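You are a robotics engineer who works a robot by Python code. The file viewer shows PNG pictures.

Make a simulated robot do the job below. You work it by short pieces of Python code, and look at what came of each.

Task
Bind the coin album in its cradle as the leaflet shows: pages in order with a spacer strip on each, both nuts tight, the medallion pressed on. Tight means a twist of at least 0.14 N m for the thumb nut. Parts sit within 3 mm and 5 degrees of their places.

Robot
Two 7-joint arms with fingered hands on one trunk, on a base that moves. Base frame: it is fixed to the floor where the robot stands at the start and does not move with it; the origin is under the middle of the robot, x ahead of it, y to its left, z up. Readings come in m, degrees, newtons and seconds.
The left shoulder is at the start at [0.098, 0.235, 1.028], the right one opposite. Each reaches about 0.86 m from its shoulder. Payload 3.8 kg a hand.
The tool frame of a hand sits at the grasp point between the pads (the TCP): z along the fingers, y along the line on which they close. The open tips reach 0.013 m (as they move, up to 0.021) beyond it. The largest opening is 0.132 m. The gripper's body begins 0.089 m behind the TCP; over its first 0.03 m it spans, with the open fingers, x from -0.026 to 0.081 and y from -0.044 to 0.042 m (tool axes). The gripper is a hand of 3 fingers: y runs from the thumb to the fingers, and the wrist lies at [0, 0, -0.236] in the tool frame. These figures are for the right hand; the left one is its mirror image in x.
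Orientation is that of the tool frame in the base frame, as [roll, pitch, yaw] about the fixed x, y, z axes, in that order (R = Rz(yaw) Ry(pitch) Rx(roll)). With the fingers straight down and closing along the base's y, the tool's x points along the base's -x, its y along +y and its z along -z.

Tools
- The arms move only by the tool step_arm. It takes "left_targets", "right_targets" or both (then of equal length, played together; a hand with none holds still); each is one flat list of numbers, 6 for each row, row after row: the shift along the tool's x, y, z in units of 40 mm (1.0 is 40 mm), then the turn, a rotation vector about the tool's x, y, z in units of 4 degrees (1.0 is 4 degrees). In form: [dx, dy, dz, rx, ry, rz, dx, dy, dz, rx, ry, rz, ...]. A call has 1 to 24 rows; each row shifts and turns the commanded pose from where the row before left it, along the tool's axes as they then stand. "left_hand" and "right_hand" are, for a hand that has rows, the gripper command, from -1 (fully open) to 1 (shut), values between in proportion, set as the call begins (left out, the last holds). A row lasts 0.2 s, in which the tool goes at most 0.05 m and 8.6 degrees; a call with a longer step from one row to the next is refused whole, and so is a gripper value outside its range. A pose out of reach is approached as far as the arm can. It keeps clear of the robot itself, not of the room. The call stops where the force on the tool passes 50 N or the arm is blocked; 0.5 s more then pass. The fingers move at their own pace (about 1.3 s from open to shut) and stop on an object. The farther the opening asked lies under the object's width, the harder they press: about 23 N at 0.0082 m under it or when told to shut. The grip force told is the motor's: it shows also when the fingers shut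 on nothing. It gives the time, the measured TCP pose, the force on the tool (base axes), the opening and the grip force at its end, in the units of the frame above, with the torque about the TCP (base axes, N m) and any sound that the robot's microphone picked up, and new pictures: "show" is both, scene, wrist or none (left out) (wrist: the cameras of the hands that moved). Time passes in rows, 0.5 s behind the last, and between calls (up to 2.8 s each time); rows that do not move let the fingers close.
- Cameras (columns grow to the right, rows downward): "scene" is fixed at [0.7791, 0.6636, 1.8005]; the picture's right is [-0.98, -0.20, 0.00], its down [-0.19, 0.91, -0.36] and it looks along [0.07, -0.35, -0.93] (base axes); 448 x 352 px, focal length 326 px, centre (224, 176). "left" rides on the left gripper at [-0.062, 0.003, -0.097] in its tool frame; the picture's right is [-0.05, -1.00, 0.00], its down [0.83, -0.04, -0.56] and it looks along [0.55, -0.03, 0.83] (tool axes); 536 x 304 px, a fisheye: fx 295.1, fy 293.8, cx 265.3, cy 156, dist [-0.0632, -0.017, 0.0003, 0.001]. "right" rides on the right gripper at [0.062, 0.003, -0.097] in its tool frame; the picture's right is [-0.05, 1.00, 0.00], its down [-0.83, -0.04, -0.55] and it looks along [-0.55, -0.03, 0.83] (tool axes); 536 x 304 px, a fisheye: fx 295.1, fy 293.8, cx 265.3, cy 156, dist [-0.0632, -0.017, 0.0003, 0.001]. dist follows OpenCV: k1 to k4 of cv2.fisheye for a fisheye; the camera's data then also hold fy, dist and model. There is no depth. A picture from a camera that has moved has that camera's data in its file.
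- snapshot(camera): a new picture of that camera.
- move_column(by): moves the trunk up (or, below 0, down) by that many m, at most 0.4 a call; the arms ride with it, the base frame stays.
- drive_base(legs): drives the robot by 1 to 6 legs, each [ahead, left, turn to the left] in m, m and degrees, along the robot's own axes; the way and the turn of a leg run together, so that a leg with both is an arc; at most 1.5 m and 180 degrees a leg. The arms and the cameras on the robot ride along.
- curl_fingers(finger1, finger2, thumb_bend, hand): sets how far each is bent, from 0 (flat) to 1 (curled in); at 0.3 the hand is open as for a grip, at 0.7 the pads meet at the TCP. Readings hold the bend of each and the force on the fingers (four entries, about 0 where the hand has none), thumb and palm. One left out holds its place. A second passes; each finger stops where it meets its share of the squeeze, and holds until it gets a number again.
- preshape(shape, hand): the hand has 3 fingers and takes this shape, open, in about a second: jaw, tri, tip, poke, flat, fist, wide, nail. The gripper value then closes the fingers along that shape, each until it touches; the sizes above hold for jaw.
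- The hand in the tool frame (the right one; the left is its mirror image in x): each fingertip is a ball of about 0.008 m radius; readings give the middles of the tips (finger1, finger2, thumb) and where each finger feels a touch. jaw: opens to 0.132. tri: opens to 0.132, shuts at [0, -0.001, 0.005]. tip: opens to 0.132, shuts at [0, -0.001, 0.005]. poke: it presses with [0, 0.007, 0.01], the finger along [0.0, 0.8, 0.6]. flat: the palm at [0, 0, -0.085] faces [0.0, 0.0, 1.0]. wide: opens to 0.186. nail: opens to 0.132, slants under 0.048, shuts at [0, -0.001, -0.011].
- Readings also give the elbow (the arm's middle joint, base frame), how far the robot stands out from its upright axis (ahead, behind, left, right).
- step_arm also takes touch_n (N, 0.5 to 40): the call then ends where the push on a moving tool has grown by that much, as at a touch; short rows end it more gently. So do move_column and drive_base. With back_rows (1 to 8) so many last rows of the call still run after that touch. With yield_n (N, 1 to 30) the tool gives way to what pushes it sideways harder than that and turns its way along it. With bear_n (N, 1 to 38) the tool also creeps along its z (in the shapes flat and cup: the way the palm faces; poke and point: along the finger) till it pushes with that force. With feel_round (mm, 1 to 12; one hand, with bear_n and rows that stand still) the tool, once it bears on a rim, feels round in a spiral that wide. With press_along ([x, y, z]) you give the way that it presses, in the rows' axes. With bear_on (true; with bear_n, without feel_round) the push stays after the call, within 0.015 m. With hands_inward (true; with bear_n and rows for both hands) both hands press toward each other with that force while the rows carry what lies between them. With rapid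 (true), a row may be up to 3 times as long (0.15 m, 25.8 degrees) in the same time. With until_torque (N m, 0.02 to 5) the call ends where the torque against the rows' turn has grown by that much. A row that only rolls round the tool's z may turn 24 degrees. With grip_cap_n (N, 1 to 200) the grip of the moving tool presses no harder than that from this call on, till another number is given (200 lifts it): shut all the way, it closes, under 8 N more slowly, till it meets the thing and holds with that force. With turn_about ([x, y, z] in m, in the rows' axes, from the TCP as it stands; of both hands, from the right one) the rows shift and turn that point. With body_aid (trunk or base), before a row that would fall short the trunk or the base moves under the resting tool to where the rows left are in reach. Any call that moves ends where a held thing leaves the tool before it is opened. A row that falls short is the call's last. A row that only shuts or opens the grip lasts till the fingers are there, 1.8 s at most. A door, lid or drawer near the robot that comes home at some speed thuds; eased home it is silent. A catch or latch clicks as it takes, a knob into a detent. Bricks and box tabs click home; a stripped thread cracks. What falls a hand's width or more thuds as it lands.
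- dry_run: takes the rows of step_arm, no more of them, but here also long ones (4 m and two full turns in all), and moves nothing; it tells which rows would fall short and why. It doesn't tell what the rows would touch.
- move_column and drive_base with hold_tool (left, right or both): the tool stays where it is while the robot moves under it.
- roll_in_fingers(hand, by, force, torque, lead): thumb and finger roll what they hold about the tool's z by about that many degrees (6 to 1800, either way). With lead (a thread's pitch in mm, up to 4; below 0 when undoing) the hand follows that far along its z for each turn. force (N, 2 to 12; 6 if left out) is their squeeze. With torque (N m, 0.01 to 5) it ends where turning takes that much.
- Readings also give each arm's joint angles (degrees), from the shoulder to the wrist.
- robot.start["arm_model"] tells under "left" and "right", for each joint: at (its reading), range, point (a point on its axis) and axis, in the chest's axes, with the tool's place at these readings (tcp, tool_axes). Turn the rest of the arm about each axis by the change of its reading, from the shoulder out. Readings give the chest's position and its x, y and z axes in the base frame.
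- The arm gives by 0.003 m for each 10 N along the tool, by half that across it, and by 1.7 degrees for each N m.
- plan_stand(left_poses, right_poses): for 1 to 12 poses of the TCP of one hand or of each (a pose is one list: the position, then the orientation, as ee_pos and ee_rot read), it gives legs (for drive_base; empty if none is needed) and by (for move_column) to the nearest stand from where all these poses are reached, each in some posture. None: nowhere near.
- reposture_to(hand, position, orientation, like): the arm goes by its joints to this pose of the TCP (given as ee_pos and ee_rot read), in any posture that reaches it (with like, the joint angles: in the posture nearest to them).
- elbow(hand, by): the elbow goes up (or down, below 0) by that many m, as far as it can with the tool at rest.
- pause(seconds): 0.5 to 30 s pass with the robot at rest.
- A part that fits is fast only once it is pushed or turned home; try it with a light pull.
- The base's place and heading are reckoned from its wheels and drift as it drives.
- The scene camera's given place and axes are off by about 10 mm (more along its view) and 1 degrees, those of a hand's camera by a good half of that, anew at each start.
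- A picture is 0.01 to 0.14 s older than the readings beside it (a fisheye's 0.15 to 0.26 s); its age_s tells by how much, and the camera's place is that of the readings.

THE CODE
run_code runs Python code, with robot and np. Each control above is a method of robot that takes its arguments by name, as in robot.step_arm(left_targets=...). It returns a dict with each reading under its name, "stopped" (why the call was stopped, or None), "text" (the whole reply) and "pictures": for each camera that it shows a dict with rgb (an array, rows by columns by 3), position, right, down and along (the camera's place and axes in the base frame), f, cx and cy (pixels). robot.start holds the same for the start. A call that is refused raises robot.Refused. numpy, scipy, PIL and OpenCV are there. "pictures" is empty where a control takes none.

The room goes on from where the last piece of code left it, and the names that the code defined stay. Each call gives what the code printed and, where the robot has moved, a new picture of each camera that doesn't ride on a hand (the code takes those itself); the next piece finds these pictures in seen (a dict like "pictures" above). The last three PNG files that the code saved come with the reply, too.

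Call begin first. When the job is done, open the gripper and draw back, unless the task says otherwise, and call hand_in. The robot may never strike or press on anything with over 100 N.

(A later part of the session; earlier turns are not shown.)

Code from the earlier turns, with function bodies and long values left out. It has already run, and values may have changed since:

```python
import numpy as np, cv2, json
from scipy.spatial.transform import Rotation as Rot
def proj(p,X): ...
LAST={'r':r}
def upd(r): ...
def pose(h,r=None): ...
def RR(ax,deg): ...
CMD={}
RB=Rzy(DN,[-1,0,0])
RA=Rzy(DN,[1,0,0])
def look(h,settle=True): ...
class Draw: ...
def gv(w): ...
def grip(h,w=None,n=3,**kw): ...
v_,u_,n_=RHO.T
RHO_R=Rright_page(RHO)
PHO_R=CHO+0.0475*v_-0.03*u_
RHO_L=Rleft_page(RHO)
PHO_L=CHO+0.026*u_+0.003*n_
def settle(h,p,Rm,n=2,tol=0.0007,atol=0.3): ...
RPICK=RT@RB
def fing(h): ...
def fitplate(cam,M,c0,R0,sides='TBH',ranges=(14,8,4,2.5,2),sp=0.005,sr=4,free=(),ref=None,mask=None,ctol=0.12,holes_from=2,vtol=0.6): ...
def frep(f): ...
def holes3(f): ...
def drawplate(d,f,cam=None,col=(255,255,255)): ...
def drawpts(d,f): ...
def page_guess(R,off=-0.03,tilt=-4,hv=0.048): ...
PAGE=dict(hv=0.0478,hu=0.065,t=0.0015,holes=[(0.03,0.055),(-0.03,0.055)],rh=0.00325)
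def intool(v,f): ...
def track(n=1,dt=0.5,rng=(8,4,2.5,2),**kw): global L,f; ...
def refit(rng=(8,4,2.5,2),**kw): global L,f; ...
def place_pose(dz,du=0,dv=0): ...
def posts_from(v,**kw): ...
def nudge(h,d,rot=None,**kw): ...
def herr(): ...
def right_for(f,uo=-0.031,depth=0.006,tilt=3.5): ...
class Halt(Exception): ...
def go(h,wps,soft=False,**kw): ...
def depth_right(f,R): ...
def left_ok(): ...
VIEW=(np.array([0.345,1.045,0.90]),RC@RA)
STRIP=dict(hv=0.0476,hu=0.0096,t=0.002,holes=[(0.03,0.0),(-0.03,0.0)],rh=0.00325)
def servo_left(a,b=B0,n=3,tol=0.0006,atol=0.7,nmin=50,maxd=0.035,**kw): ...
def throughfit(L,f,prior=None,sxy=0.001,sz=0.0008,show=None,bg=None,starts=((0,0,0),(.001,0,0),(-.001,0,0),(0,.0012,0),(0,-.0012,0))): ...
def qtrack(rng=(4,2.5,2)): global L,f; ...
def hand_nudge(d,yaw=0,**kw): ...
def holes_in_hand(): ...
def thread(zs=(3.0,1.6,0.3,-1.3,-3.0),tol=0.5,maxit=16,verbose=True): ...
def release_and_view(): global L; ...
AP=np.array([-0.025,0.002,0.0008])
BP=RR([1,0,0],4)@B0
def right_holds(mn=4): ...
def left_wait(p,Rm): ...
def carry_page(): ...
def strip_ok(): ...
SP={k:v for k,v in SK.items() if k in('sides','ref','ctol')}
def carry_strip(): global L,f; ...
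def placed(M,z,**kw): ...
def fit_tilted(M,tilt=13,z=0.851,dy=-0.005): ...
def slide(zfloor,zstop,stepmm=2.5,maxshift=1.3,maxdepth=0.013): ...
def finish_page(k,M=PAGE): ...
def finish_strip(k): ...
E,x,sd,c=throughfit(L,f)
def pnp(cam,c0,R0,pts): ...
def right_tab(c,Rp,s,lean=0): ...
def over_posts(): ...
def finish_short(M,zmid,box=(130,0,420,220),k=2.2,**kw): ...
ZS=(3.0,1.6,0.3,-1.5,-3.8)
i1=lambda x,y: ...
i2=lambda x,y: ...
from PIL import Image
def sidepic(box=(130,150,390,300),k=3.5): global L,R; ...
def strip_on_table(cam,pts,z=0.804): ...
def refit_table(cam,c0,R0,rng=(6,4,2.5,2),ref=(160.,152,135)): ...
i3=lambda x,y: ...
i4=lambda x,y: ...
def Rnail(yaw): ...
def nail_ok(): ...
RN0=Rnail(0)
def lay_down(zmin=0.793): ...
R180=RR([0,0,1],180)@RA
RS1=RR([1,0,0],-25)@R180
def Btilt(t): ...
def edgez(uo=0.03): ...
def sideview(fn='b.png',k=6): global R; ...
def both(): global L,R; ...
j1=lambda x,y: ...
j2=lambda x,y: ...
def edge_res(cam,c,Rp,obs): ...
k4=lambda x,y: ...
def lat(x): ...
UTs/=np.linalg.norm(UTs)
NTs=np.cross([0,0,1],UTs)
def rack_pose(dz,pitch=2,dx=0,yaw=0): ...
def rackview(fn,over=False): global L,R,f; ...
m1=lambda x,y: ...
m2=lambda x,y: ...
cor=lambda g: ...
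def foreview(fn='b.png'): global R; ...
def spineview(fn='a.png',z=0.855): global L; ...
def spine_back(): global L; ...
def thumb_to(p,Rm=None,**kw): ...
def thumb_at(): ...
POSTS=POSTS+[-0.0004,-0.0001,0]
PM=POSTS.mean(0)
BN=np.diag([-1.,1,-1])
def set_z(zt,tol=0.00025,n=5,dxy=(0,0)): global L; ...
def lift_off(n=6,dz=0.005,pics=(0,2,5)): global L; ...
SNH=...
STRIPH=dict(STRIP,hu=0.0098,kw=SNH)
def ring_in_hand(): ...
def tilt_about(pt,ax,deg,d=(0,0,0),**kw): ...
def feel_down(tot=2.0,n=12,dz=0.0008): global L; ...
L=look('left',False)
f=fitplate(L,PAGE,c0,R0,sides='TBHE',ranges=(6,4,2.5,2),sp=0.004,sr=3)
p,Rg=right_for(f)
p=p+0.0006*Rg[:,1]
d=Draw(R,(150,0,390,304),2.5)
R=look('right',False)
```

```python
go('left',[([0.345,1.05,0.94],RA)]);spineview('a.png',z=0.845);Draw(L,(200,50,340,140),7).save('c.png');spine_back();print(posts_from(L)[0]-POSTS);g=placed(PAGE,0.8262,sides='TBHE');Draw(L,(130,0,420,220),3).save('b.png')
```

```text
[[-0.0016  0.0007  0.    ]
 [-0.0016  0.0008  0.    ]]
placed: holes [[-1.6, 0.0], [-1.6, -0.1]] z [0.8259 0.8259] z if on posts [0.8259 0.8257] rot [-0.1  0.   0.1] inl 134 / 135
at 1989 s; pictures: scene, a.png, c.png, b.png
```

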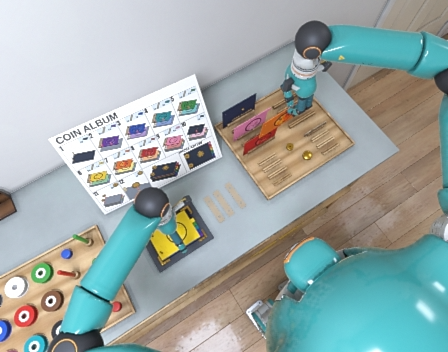

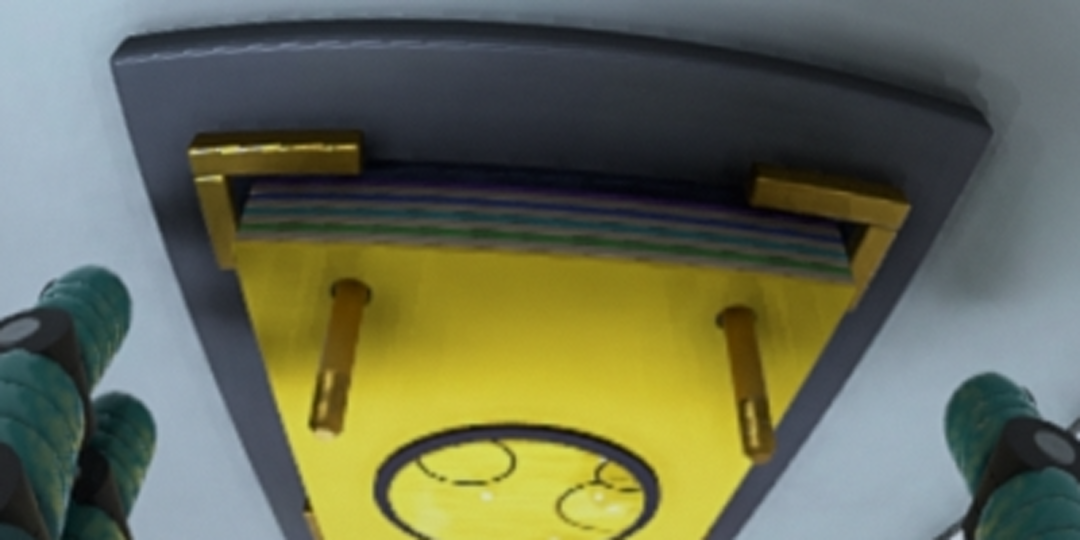

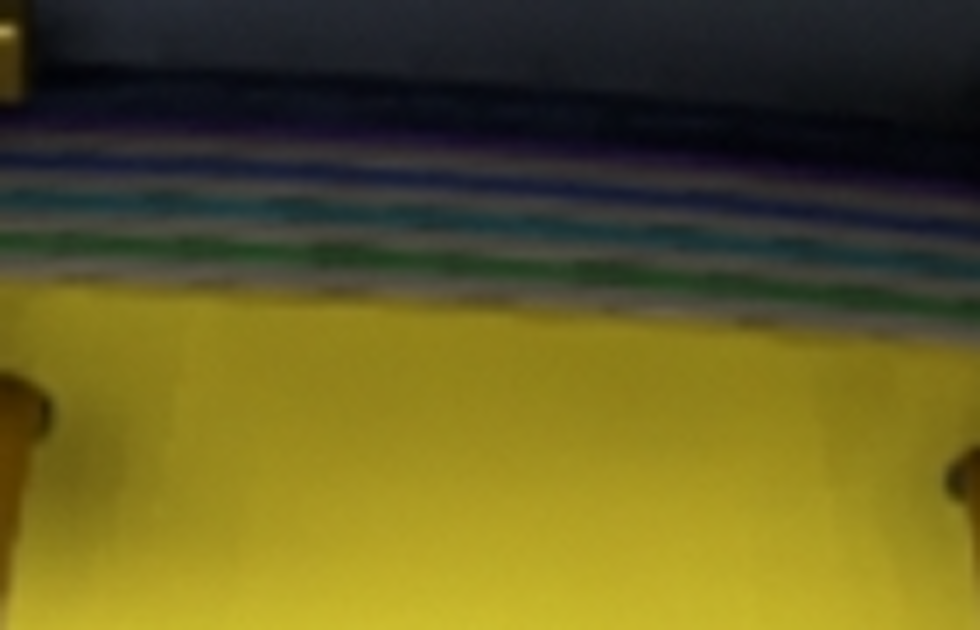

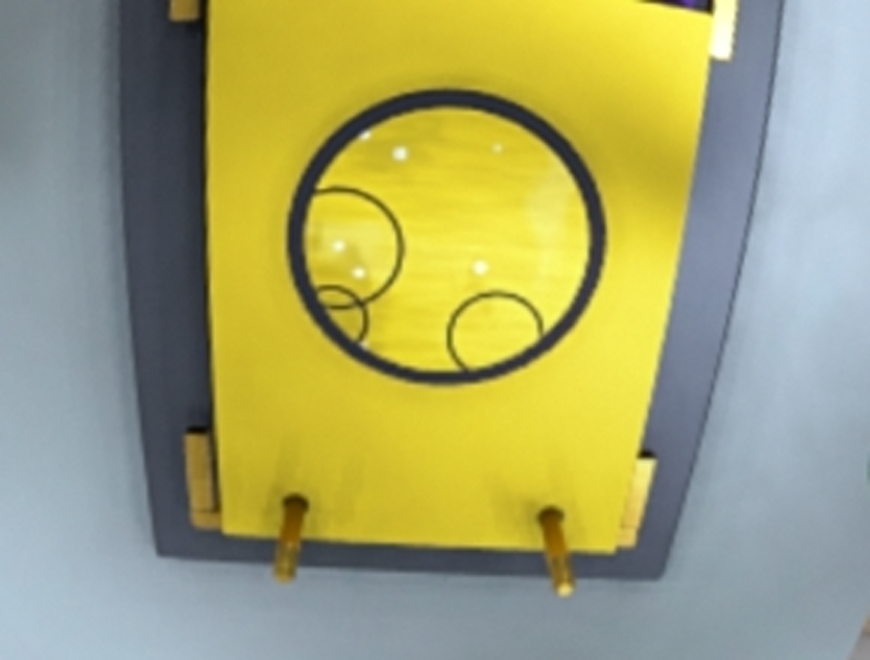

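```python
def nail_pick(c_guess,yaw=0):
    global L,f
    if LAST['r']['left_shape']!='nail': upd(robot.preshape(shape='nail',hand='left'))
    go('left',[([c_guess[0],c_guess[1]+0.02,0.90],Rnail(yaw)),([c_guess[0],c_guess[1]+0.001,0.84],Rnail(yaw))],step=0.03,grip=gv(0.025),grip_cap_n=10)
    L=look('left');KW={**SNH,'ref':np.array([160.,152,135]),'sp':np.array([0.003,0.003,0.0005]),'sr':(0.3,0.3,4)}
    f=fitplate(L,STRIPH,np.array([c_guess[0],c_guess[1],0.8015]),RR([0,0,1],yaw),ranges=(10,6,4,2),**KW);frep(f);KW['sr']=(0.2,0.2,2)
    servo_left(np.array([0,-0.0015,0.006]),BN,n=3,nmin=55,maxd=0.05,tol=0.0007,atol=0.6,**KW);CMD['left']=L['tool']
    r=nudge('left',[0,0,0.793-L['tool'][0][2]],step=0.002,touch_n=2.5,soft=True);print(pose('left')[0],LAST['r']['left_finger forces'])
    r=upd(robot.step_arm(left_targets=[0.]*6*9,left_hand=gv(0.007),grip_cap_n=5,bear_n=3));L=look('left');fing('left')
    CMD['left']=L['tool'];nudge('left',[0,0,0.007],step=0.003);L=look('left');fing('left')
    if not nail_ok(): raise Halt('no pinch')
    P,Rm=L['tool'];f=fitplate(L,STRIPH,P+Rm@[0,-0.0015,-0.0045],Rm@BN,ranges=(6,4,2.5,2),**{**SNH,'ref':np.array([150.,140,120])});a,b=intool(L,f);print('in hand',(a*1000).round(1),np.degrees(Rot.from_matrix(BN.T@b).as_rotvec()).round(2),f['n'])
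def nail_over(dz=0.004):
    CMD['left']=L['tool'];nudge('left',[0,0,0.02],step=0.008);p,Rh=place_pose(0.03,0.0012);p0=CMD['left'][0]
    go('left',[([p0[0],p0[1],0.885],None),(p,Rh)],step=0.018);qtrack((6,4,2));CMD['left']=L['tool']
    p,Rh=place_pose(dz,0.0012,-0.0004);go('left',[(p,Rh)],step=0.006);a,b=qtrack();print('over posts',(a*1000).round(1),np.degrees(Rot.from_matrix(BN.T@b).as_rotvec()).round(2),f['n'],(herr()*1000).round(1).tolist());fing('left')
def holepics(fn='a.png',k=16,w=16):
    ims=[]
    for hh in holes3(f):
        u=np.round(proj(L,hh)).astype(int);d=Draw(L,(u[0]-w,u[1]-w,u[0]+w+1,u[1]+w+1),k);d0=d.im.copy()
        d.circ(np.array([hh[0],hh[1],PM[2]]),0.0017,np.array([0,0,1.]),(0,255,255));d.circ(hh+0.001*f['R'][:,2],0.00325,f['R'][:,2],(255,255,255));ims.append(np.vstack([d0,d.im]))
    Image.fromarray(np.hstack(ims)).save(fn)
go('left',[([0.345,1.0,0.925],RN0)])
nail_pick([0.346,0.8235],0.4);nail_over(0.0035);holepics('a.png',k=13);Draw(L,(100,0,440,304),2.5).save('b.png')
E=throughfit(L,f);print((E[0]*1000).round(1),E[2].round(2),E[3])
```

```text
fit d(mm) [-0.5 -0.2  0.2] deg [-0.  -0.2 -0.1] extra [] inl 111 / 128 [15, 12] rms 0.33 sd [0.1 0.  0.2] [0.3 0.2 0. ]
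servo: in hand [-0.3 -1.   6.1] [-0.3  0.2  0. ] inl 113 [12, 15] rms 0.30
STOPPED stopped in row 8 (left hand): the force on the tool changed by as much as was asked; the commanded pose now lies on the row's line, as far along as the tool got
[0.3444 0.8241 0.7971] [0.0, 0.0, 0.0, 0.0, 0.6, 0.0]
left w 0.0138 gf 5.6 ff [2.4, 2.6, 0.0, 0.0, 6.0, 0.0] tips [[-0.0115, 0.0147, -0.0111], [0.0122, 0.0148, -0.0109], [-0.0003, -0.0167, -0.0128]] F [-0.6  0.5  3.4]
left w 0.013 gf 4.6 ff [2.3, 2.4, 0.1, 0.0, 4.6, 0.0] tips [[-0.0115, 0.0147, -0.0111], [0.0122, 0.0148, -0.0109], [0.0003, -0.017, -0.0108]] F [-0.2 -0.1  0.6]
in hand [-0.8 -0.6 -4.6] [ 0.6  -0.41  0.21] 98
Traceback (most recent call last):
  File "code218", line 25, in <module>
    nail_pick([0.346,0.8235],0.4);nail_over(0.0035);holepics('a.png',k=13);Draw(L,(100,0,440,304),2.5).save('b.png')
                                  ~~~~~~~~~^^^^^^^^
  File "code218", line 16, in nail_over
    go('left',[([p0[0],p0[1],0.885],None),(p,Rh)],step=0.018);qtrack((6,4,2));CMD['left']=L['tool']
                                                              ~~~~~~^^^^^^^^^
  File "code90", line 5, in qtrack
    a,b=intool(L,f);L=look('left');P,Rm=L['tool'];f=fitplate(L,f['M'],P+Rm@a,Rm@b,ranges=rng,holes_from=0,**f['M'].get('kw',{}));return intool(L,f)
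                                                    ~~~~~~~~^^^^^^^^^^^^^^^^^^^^^^^^^^^^^^^^^^^^^^^^^^^^^^^^^^^^^^^^^^^^^^^^^^^^
TypeError: fitplate() got multiple values for keyword argument 'holes_from'
at 2012 s; pictures: scene
```

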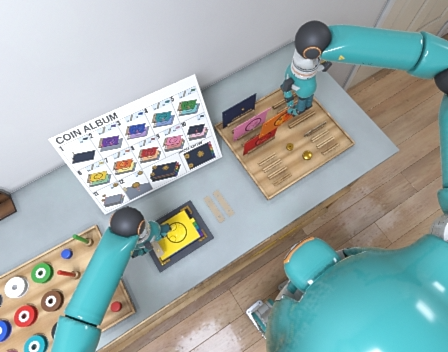

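```python
STRIPH['kw']={k:v for k,v in SNH.items() if k!='holes_from'};STRIPH['kw'].update(sp=np.array([0.001,0.001,0.0004]),sr=(0.4,0.7,0.7))
P,Rm=L['tool'];f=dict(f,M=STRIPH,c=P+Rm@[-0.0008,-0.0006,-0.0046],R=Rm@BN@Rot.from_rotvec(np.radians([0.6,-0.41,0.21])).as_matrix());qtrack((6,4,2));CMD['left']=L['tool']
p,Rh=place_pose(0.0035,0.0012,-0.0004);go('left',[(p,Rh)],step=0.006);a,b=qtrack();print('over posts',(a*1000).round(1),np.degrees(Rot.from_matrix(BN.T@b).as_rotvec()).round(2),f['n'],(herr()*1000).round(1).tolist());fing('left')
holepics('a.png',k=13);d=Draw(L,(100,0,440,304),2.5);drawplate(d,f);d.save('b.png')
E=throughfit(L,f);print((E[0]*1000).round(1),E[2].round(2),E[3])
```

```text
over posts [-1.1 -0.3 -5.3] [ 0.39 -0.91  0.26] 100 [[-0.5, 2.0, 4.9], [-0.5, 2.1, 5.0]]
left w 0.013 gf 5.0 ff [2.4, 2.6, 0.1, 0.0, 5.1, 0.0] tips [[-0.0115, 0.0147, -0.0111], [0.0122, 0.0148, -0.0109], [-0.0006, -0.0165, -0.0118]] F [-0.4  0.8 -0.1]
[[0.7 0.  4.6]
 [0.8 0.4 4.7]] [0.17 0.34 0.29 0.02 0.02 0.33] 398.1226229406607
at 2015 s; pictures: scene, a.png, b.png
```

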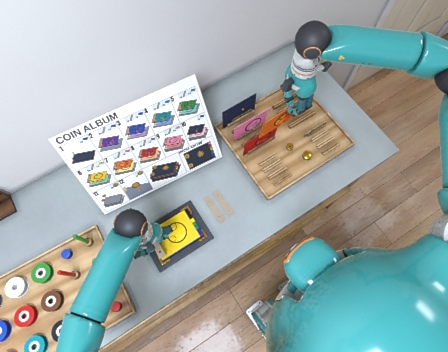

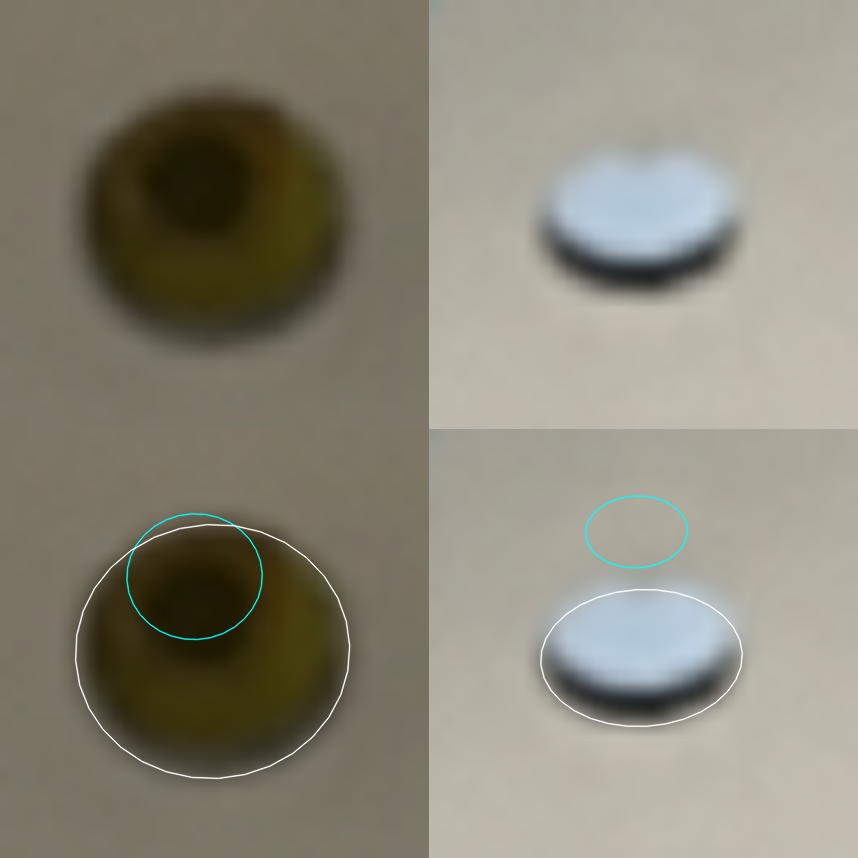

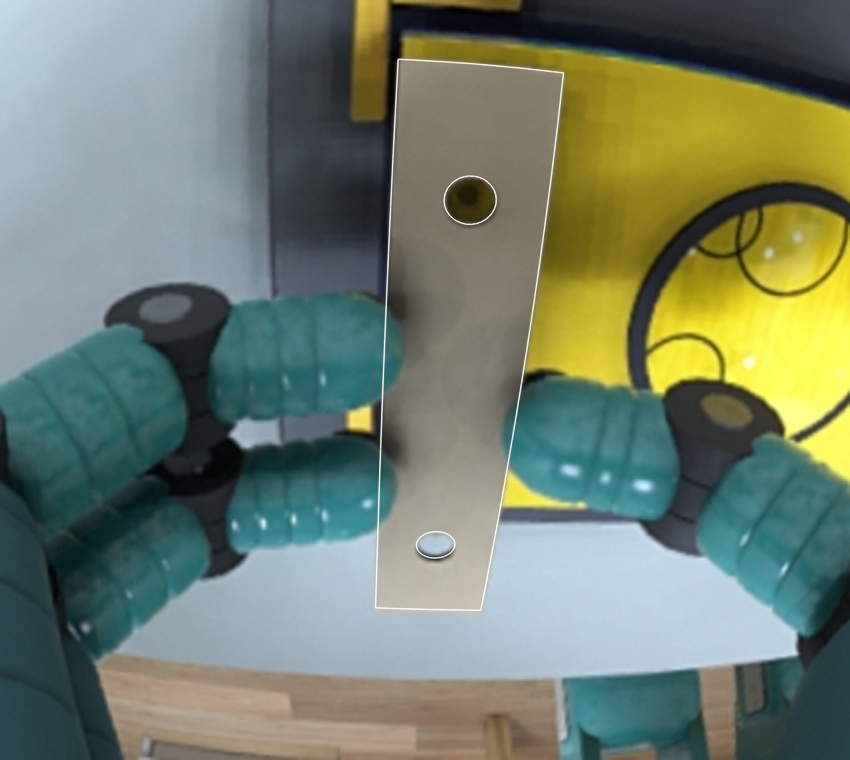

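```python
def nail_thread(zs=(3.0,1.6,0.2,-1.5,-3.5),tol=0.5,maxit=14):
    h0=holes_in_hand();E=throughfit(L,f)[0]*1000;i=0;CMD['left']=L['tool'];log=[]
    for it in range(maxit):
        e=E.mean(0);e[0]=E[0,0]*0.7+E[1,0]*0.3;d=np.array([0,0,zs[i]])-e;d[:2]=np.clip(d[:2]*0.7,-1.2,1.2)
        yw=-np.degrees((E[0,1]-E[1,1])/60);yw=0.6*yw if abs(yw)>0.5 else 0
        hand_nudge(d/1000,yw);qtrack();E,x,sd,c=throughfit(L,f);E=E*1000;e=E.mean(0);sh=(holes_in_hand()-h0)[:,2]*1000;ff=LAST['r']['left_finger forces']
        log.append('%d E %s shift %s c%.0f ff %s'%(i,E.round(1).tolist(),sh.round(1),c,[ff[0],ff[1],ff[4]]))
        if sh.min()<-1.6 or not nail_ok(): print('\n'.join(log));print('part shifted');return False
        lat=max(abs(E[0,0]),abs(E[:,1]).max())
        if lat<tol+0.2*(i==0) or i>=3 or e[2]<-0.8:
            i+=1
            if i==len(zs): print('\n'.join(log));return True
    print('\n'.join(log));return False
ok=nail_thread();holepics('a.png',k=13);print(ok,L['tool'][0])
```

```text
0 E [[0.5, 1.6, 3.5], [0.5, -0.5, 3.2]] shift [-0.6 -0.3] c287 ff [2.4, 2.6, 5.1]
0 E [[0.7, 1.4, 4.0], [0.7, 0.5, 3.4]] shift [-0.7 -0.2] c295 ff [2.6, 2.7, 4.9]
0 E [[-1.2, -0.7, 2.6], [-1.1, 0.7, 0.7]] shift [-1.4  0.3] c364 ff [3.6, 2.5, 4.6]
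0 E [[1.1, -2.4, 4.3], [1.2, -0.7, 3.1]] shift [-0.5  0.6] c378 ff [2.2, 1.8, 3.9]
0 E [[0.6, -0.2, 3.9], [0.7, 0.2, 2.8]] shift [-0.5  0.6] c325 ff [2.1, 1.7, 3.8]
1 E [[0.1, -0.1, 2.4], [0.1, 0.2, 1.4]] shift [-0.4  0.5] c412 ff [2.4, 2.2, 4.3]
2 E [[-0.5, 0.3, -1.0], [-0.5, 0.7, -1.7]] shift [-0.2  0.5] c279 ff [2.1, 1.8, 3.9]
3 E [[-0.3, -0.0, -1.3], [-0.3, 0.8, -1.8]] shift [0.  0.5] c363 ff [1.9, 1.8, 3.7]
4 E [[-0.9, -0.5, -3.8], [-0.9, -0.8, -4.6]] shift [-0.2  0.5] c541 ff [2.0, 1.9, 3.7]
True [0.3438 1.1077 0.8447]
at 2024 s; pictures: scene, a.png
```

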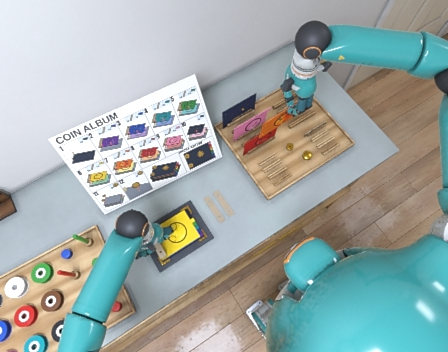

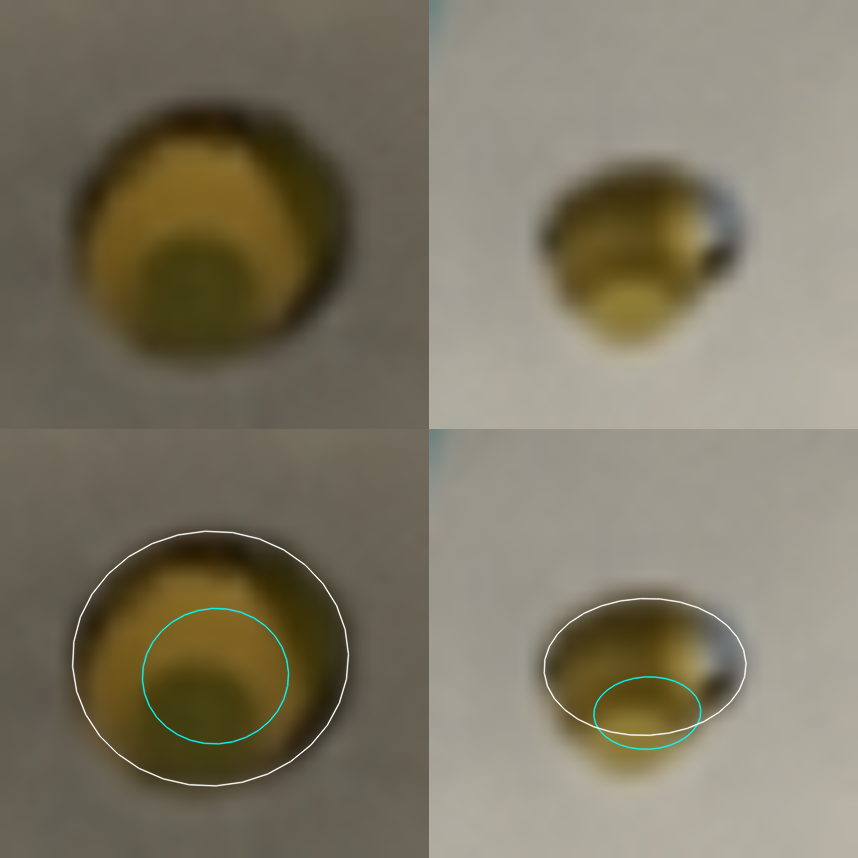

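```python
def nail_down(zstop):
    global L
    p0=L['tool'][0]+[0.0003,0.0004,0];CMD['left']=L['tool'];h0=holes_in_hand()
    for i in range(10):
        P=L['tool'][0]
        if P[2]<zstop+0.0007: break
        ff=LAST['r']['left_finger forces'];imb=ff[0]+ff[1]-ff[4];dy=float(np.clip(imb*0.0003,-0.0006,0.0006)) if abs(imb)>0.8 else 0.4*(p0[1]-P[1])
        r=nudge('left',[0.4*(p0[0]-P[0]),dy,-min(0.004,P[2]-zstop)],step=0.002,touch_n=2,soft=True);qtrack();sh=(holes_in_hand()-h0)[:,2]*1000
        print(L['tool'][0],LAST['r']['left_finger forces'],sh.round(1))
        if r['stopped'] or sh.min()<-2.5 or not nail_ok(): break
def nail_release():
    global L
    r=grip('left',0.023,n=5,grip_cap_n=10);L=look('left');print(LAST['r']['left_finger forces']);Draw(L,(100,0,440,304),2.5).save('a.png')
    CMD['left']=L['tool'];nudge('left',[0,0,0.008],step=0.003);nudge('left',[0,0,0.045],step=0.012)
nail_down(0.8233);nail_release()
upd(robot.preshape(shape='jaw',hand='left'));go('left',[([0.345,1.07,0.92],RN0),VIEW],grip=gv(0.118));L=look('left');g=placed(STRIP,0.828,**SP);Draw(L,(130,0,420,220),3).save('b.png');fing('right')
```

```text
[0.3441 1.1084 0.8402] [2.1, 1.8, 0.0, 0.1, 3.8, 0.1] [-0.2 -0. ]
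STOPPED stopped in row 3 (left hand): the force on the tool changed by as much as was asked; the commanded pose now lies on the row's line, as far along as the tool got
[0.3427 1.1086 0.8363] [2.9, 0.0, 0.0, 0.1, 2.7, 0.0] [-3.1  2. ]
[0.0, 0.1, 0.1, 0.1, 0.0, 0.0]
placed: holes [[-0.7, -0.8], [-0.6, -0.5]] z [0.8282 0.8276] z if on posts [0.827 0.827] rot [ 0.3 -0.5 -0.3] inl 83 / 84
right w 0.0001 gf 23.0 ff [10.9, 9.6, 0.0, 0.0, 20.5, 0.0] tips [[0.0118, 0.0064, 0.0052], [-0.0123, 0.0064, 0.0043], [0.0002, -0.0064, 0.0026]] F [ 0.8 -0.6  0.3]
at 2036 s; pictures: scene, a.png, b.png
```

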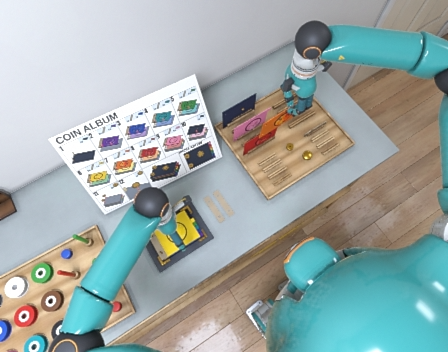

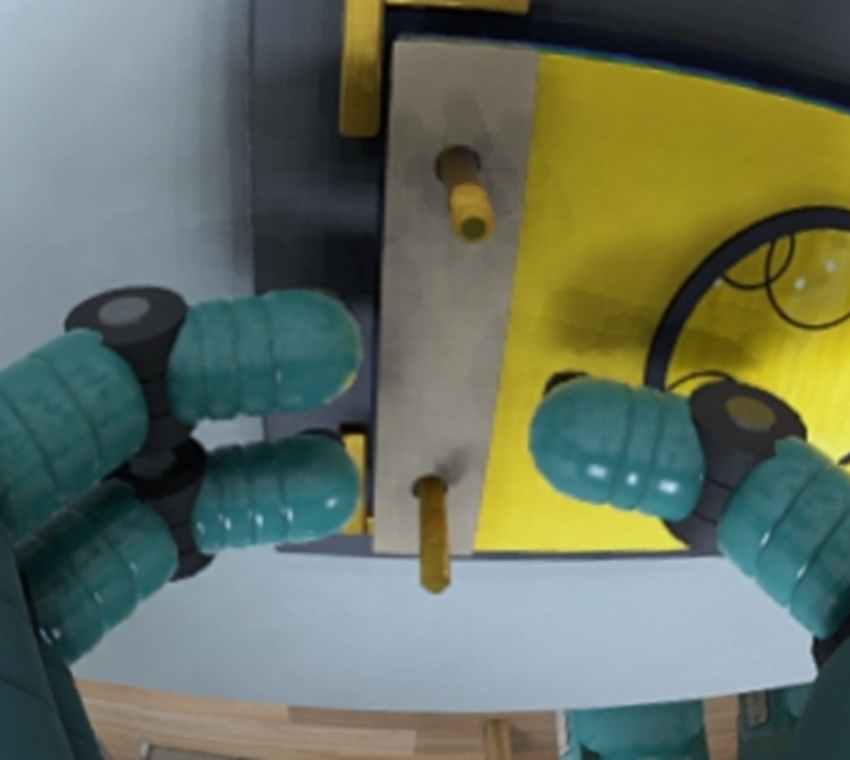

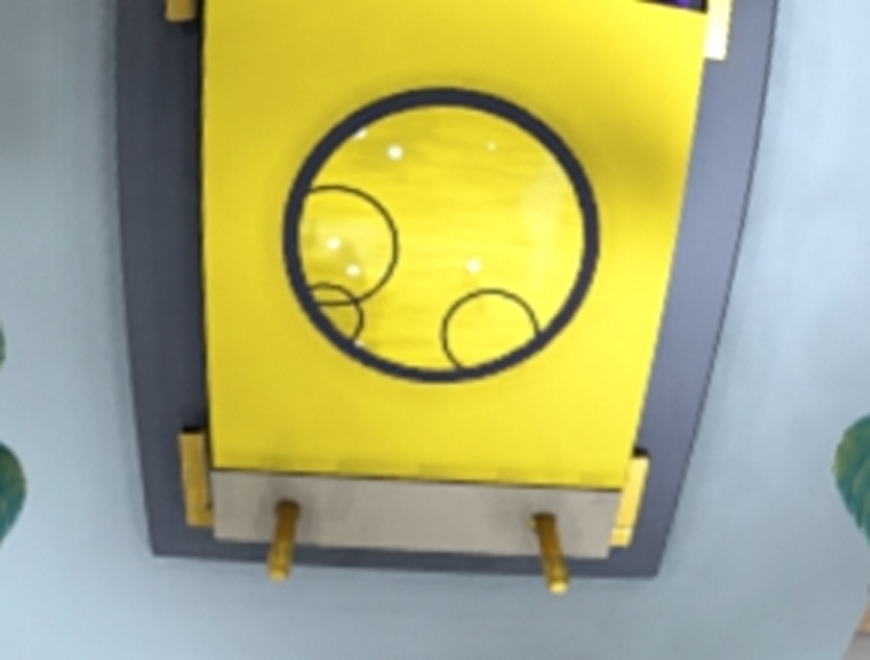

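```python
POSTS=POSTS+[-0.0006,0,0];PM=POSTS.mean(0)
def hand_page(M=PAGE,uo=-0.03,cap=6,under=0.012,**kw):
    global R,L,f
    left_wait(PHO_L+0.07*n_,RHO_L)
    go('right',[([0.40,0.60,1.05],RPICK),(PHO_R+0.08*v_,RHO_R),(PHO_R,RHO_R)],step=0.025,ang=5)
    R=look('right');L=look('left',False);c0,R0=page_guess(R,uo,-4.5,M['hv'])
    f=fitplate(L,M,c0,R0,**kw);frep(f);print('right depth',depth_right(f,R))
    if f['n']<90: raise Halt('poor fit')
    servo_left(AP+[0,0,0.02],BP,n=1,maxd=0.07,nmin=80,**kw);grip('left',2*M['hv']+0.015,n=2);servo_left(AP,BP,n=4,nmin=80,**kw)
    a,b=intool(L,f);zf=(a+0.025*b[:,1]+M['hv']*b[:,0])[2];zt=(a+0.025*b[:,1]-M['hv']*b[:,0])[2];print('edge z',round(zf*1000,1),round(zt*1000,1))
    if not(0.0028<zf<0.0056 and zt<0.001): raise Halt('edge depth')
    r=grip('left',2*M['hv']-under,n=6,grip_cap_n=cap);track(1,1.0,**kw);print('left ok',left_ok())
hand_page();carry_page();ok=thread(ZS,verbose=True);print(ok);fing('left');Draw(L,(130,60,420,260),3).save('a.png')
```

```text
fit d(mm) [ 1.5  0.9 -0.7] deg [ 1.2 -1.7  0.8] extra [] inl 147 / 147 [20, 20] rms 0.21 sd [0.1 0.1 0.1] [0.2 0.2 0.1]
right depth [7.9, 6.9, 6.7]
servo: in hand [-24.6   2.3  21.1] [-0.2  0.4  0.1] inl 143 [14, 20] rms 0.21
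servo: in hand [-25.    2.    1.1] [0.1 0.  0. ] inl 148 [20, 20] rms 0.24
edge z 4.4 -2.3
in hand [-25.8   1.3   0.5] [0.5 4.6 0.9] inl 136 [20, 19] w 0.0925 ff [2.9, 2.5, 0.0, 0.1, 4.9, 0.1] touch z [0.0052, 0.0059, -0.0037]
left ok True
in hand [-25.9   1.    0.8] [1.4 4.7 0.8] inl 136 [20, 20] w 0.0923 ff [2.6, 2.4, 0.0, 0.0, 5.2, 0.1] touch z [0.0049, 0.0053, -0.0032]
over posts [-25.8   1.    1.4] [3.  4.7 0.7] 149 [-1.2 -5.3  7.1]
0 e [-0.1 -2.6  3.2] dy -0.2 shift [-0. -0.] c121
1 e [ 0.2 -0.3  1.3] dy 0.2 shift [-0.2 -0.1] c111
2 e [ 0.2 -0.6  0.6] dy -0.0 shift [-0.2 -0.1] c156
3 e [ 0.2 -0.7 -2.5] dy -0.3 shift [-0.1 -0. ] c138
4 e [-0.6  0.2 -4.1] dy -0.4 shift [-0.1 -0. ] c131
True
left w 0.0923 gf 5.8 ff [2.7, 2.4, 0.1, 0.1, 4.9, 0.1] tips [[-0.0119, 0.0541, 0.0051], [0.012, 0.0532, 0.0048], [0.0005, -0.054, 0.0049]] F [-0.3 -0.  -0.4]
at 2073 s; pictures: scene, a.png
```

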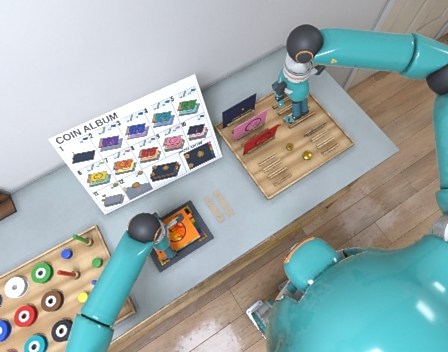

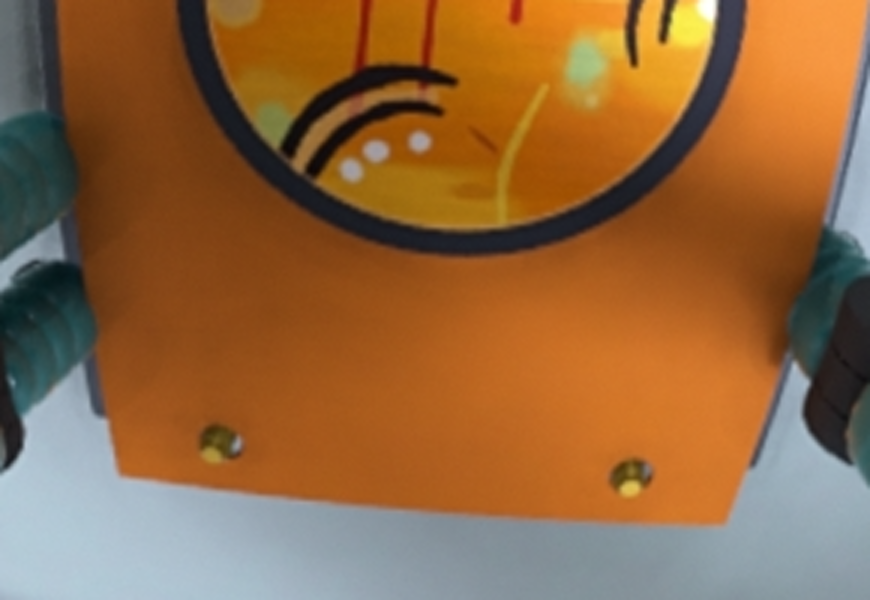

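```python
release_and_view();g=placed(PAGE,0.8297,sides='TBHE');Draw(L,(130,0,420,220),2.5).save('b.png');spineview('a.png',z=0.848);Draw(L,(200,45,340,135),7).save('c.png')
```

```text
sounds []
placed: holes [[-0.5, -0.7], [-0.5, -0.8]] z [0.8292 0.8292] z if on posts [0.8282 0.8281] rot [-0.3 -0.   0.1] inl 135 / 137
pose error [-0.0002  0.0028  0.0019] 0.4842032277512083
at 2085 s; pictures: scene, b.png, a.png, c.png
```

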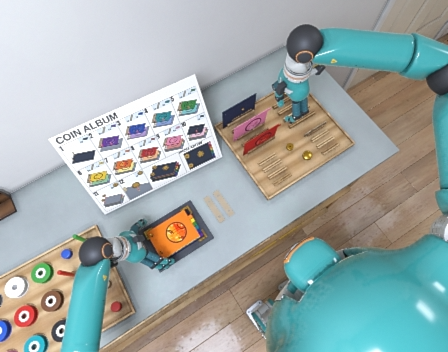

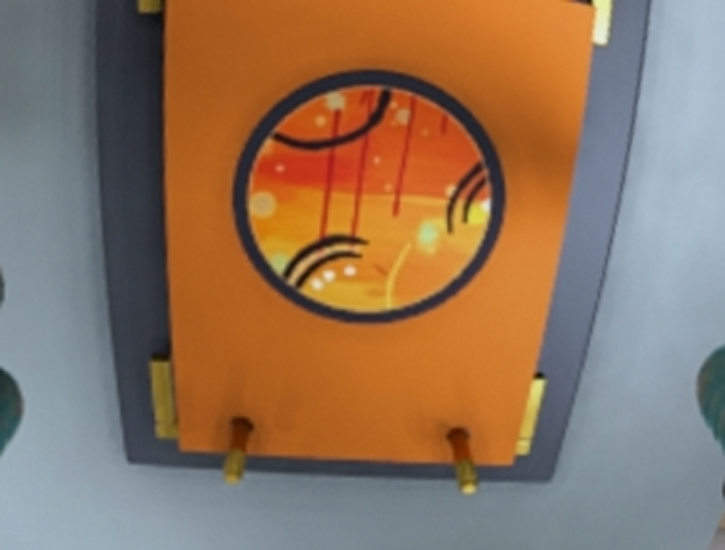

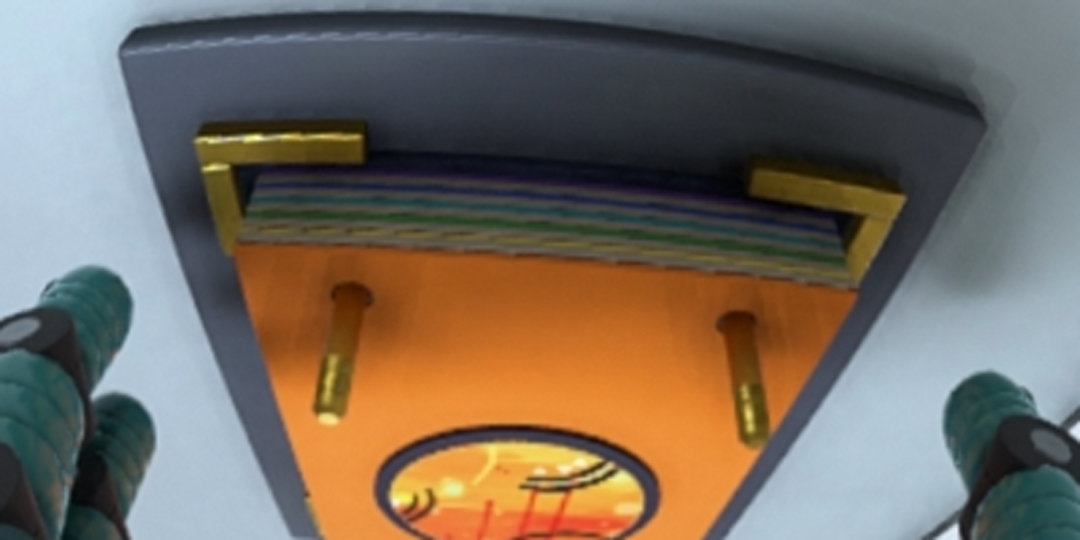

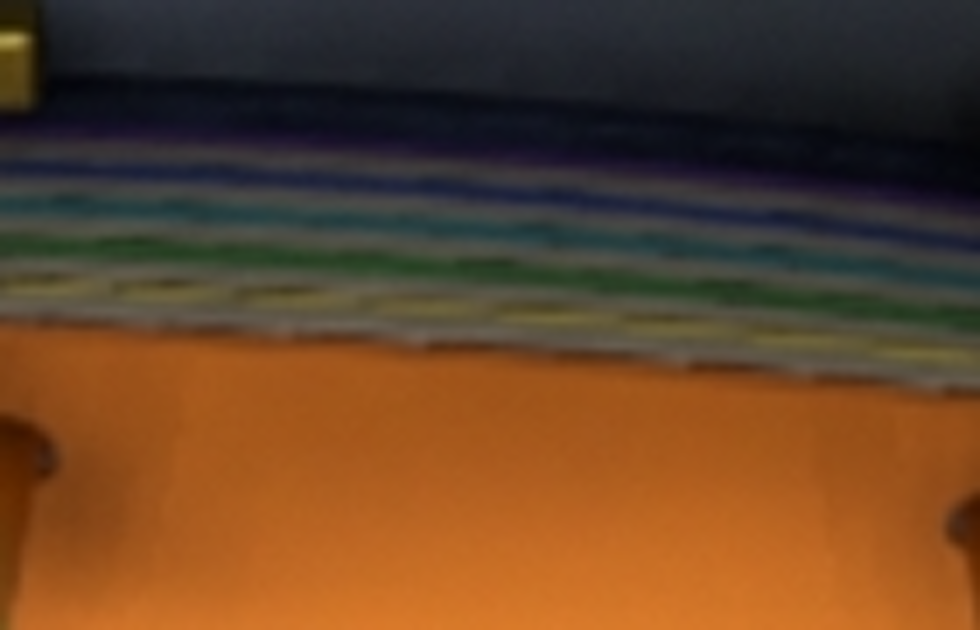

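```python
go('left',[([0.346,1.11,0.90],RS1),([0.345,1.08,0.925],R180),([0.345,1.0,0.925],RN0)],step=0.03,ang=8)
nail_pick([0.346,0.869],0.4);nail_over(0.0035);ok=nail_thread();holepics('a.png',k=13);print(ok,L['tool'][0])
```

```text
fit d(mm) [-0.7  0.4 -0.6] deg [-0.  -0.3 -0.1] extra [] inl 113 / 128 [14, 12] rms 0.33 sd [0.1 0.  0.2] [0.3 0.2 0. ]
servo: in hand [ 0.3 -1.4  5.7] [-0.  -0.3 -0. ] inl 115 [11, 16] rms 0.29
STOPPED stopped in row 7 (left hand): the force on the tool changed by as much as was asked; the commanded pose now lies on the row's line, as far along as the tool got
[0.3441 0.8697 0.7978] [0.3, 0.1, 0.1, 0.0, 0.1, 0.0]
left w 0.0122 gf 5.6 ff [4.0, 2.1, 0.0, 0.0, 4.9, 0.0] tips [[-0.0118, 0.0147, -0.0104], [0.0121, 0.0143, -0.0096], [0.0002, -0.0165, -0.012]] F [-0.2  0.4  2.2]
left w 0.0118 gf 5.1 ff [2.8, 1.8, 0.0, 0.0, 4.6, 0.0] tips [[-0.0118, 0.0147, -0.0104], [0.0121, 0.0143, -0.0096], [0.0009, -0.0167, -0.0114]] F [ 0.4 -0.1 -0.4]
in hand [-0.8 -0.8 -4.3] [-0.2  -0.66  0.18] 96
over posts [-1.  -1.1 -4.7] [ 0.44 -1.07  0.22] 89 [[-0.2, 1.5, 2.2], [-0.2, 1.6, 2.1]]
left w 0.0121 gf 5.0 ff [2.4, 2.0, 0.1, 0.0, 4.5, 0.0] tips [[-0.0119, 0.0125, -0.0113], [0.0119, 0.0138, -0.0109], [0.0, -0.0176, -0.0109]] F [0.3 0.1 0.5]
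0 E [[1.7, -1.5, 3.4], [1.7, -0.4, 3.7]] shift [0.2 0. ] c372 ff [3.1, 1.8, 4.8]
0 E [[-0.1, 0.4, 3.8], [-0.1, 1.1, 3.1]] shift [-0.6  0.3] c359 ff [3.0, 1.8, 4.9]
0 E [[-0.0, 0.8, 3.9], [-0.0, 1.0, 3.1]] shift [-0.5  0.3] c350 ff [3.1, 1.8, 4.9]
0 E [[0.7, 0.8, 3.5], [0.7, 1.0, 3.0]] shift [-0.4  0.2] c364 ff [2.7, 2.4, 4.9]
0 E [[0.5, 0.4, 3.6], [0.5, 0.3, 3.2]] shift [-0.3 -0.1] c313 ff [3.0, 2.4, 4.8]
1 E [[0.3, 0.1, 2.4], [0.3, -0.2, 2.0]] shift [-0.7 -0.1] c368 ff [2.7, 2.3, 5.1]
2 E [[-0.3, 0.3, -0.6], [-0.3, 0.6, -0.9]] shift [-0.4  0. ] c237 ff [3.0, 2.3, 5.6]
2 E [[0.1, 0.1, 1.3], [0.1, -0.3, 0.7]] shift [-0.6 -0. ] c319 ff [3.3, 2.2, 4.6]
3 E [[-0.3, -0.5, -2.9], [-0.3, -0.9, -3.4]] shift [-0.7 -0.2] c560 ff [2.5, 2.1, 4.7]
4 E [[0.1, -0.4, -3.0], [0.1, -0.5, -3.0]] shift [0.1 0.2] c299 ff [2.7, 1.7, 3.9]
True [0.3432 1.1086 0.8435]
at 2121 s; pictures: scene, a.png
```

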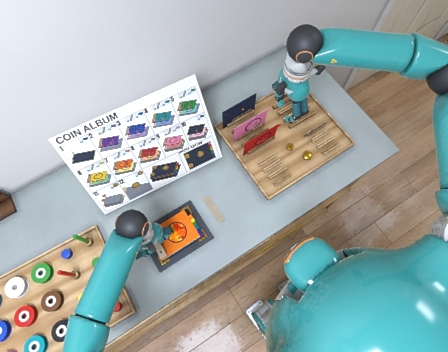

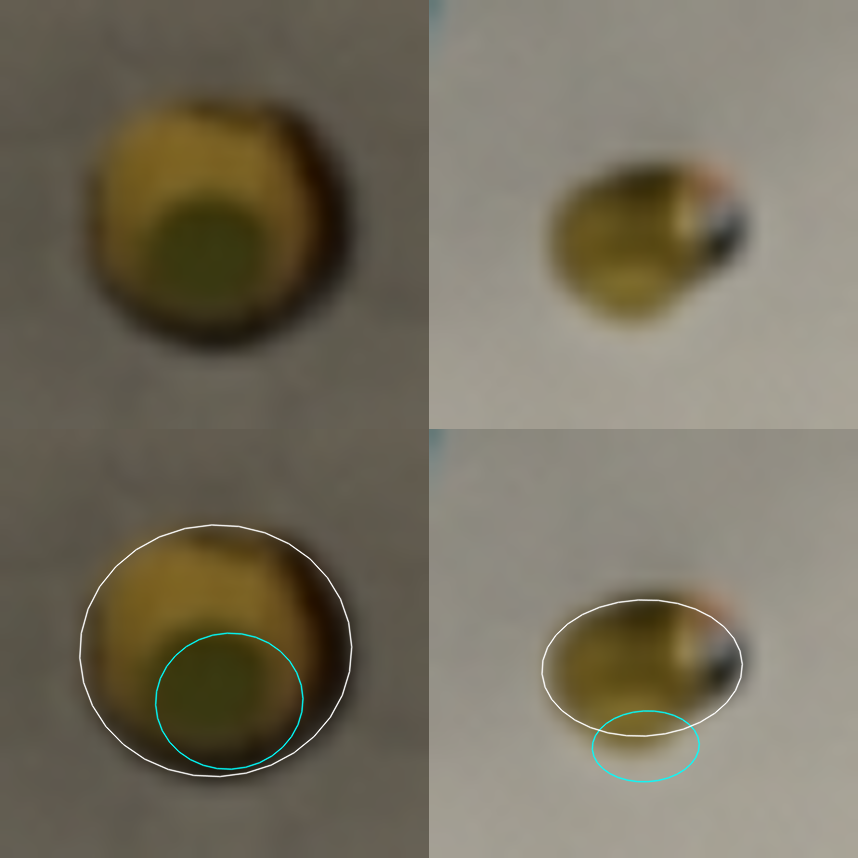

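```python
nudge('left',[0.0004,0.0003,0]);L=look('left');nail_down(0.8270);nail_release()
upd(robot.preshape(shape='jaw',hand='left'));go('left',[([0.345,1.07,0.92],RN0),VIEW],grip=gv(0.118));L=look('left');g=placed(STRIP,0.8315,**SP);Draw(L,(130,0,420,220),2.5).save('b.png')
go('right',[([0.375,0.63,0.96],RPICK)],grip=gv(0.06));R=look('right')
R0=np.column_stack([[0,0,1],UTs,NTs])@RR([0,1,0],0);c0=np.array([0.439,0.660,0.8525])
gr=fitplate(R,PAGE,c0,R0,sides='TH',ranges=(14,8,4,2.5,2),sp=np.array([0.001,0.004,0.003]),sr=(1,3,0.3));frep(gr);top=gr['c']+0.0478*gr['R'][:,0];print(top,gr['R'].round(3))
d=Draw(R,(0,0,536,304),2);drawplate(d,gr);drawpts(d,gr);d.save('c.png')
```

```text
[0.3436 1.1089 0.8405] [2.8, 2.5, 0.1, 0.0, 5.2, 0.0] [-0.6 -0.1]
[0.344  1.1077 0.8355] [2.9, 2.3, 0.0, 0.0, 4.9, 0.1] [-1. -0.]
[0.3451 1.1089 0.8319] [2.6, 2.4, 0.0, 0.0, 5.2, 0.0] [-0.3  0. ]
[0.343  1.1084 0.8292] [2.5, 2.5, 0.0, 0.0, 4.5, 0.0] [-0.3  0.2]
STOPPED stopped in row 2 (left hand): the force on the tool changed by as much as was asked; the commanded pose now lies on the row's line, as far along as the tool got
[0.3429 1.1086 0.8285] [0.2, 0.0, 0.1, 0.0, 0.1, 0.0] [-0.7  0.9]
[0.0, 0.0, 0.0, 0.0, 0.1, 0.0]
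placed: holes [[-1.4, 0.9], [-1.4, -0.6]] z [0.8288 0.8305] z if on posts [0.83   0.8297] rot [-0.9  1.6  1.4] inl 77 / 83
fit d(mm) [ 0.2 -1.5  0.2] deg [ 0.2 -2.3  0.2] extra [] inl 82 / 95 [5, 2] rms 0.24 sd [0.9 0.9 0.4] [0.1 0.1 0.3]
[0.4368 0.6587 0.9005] [[-0.041  0.018 -0.999]
 [ 0.005  1.     0.018]
 [ 0.999 -0.004 -0.041]]
at 2140 s; pictures: scene, a.png, b.png, c.png
```

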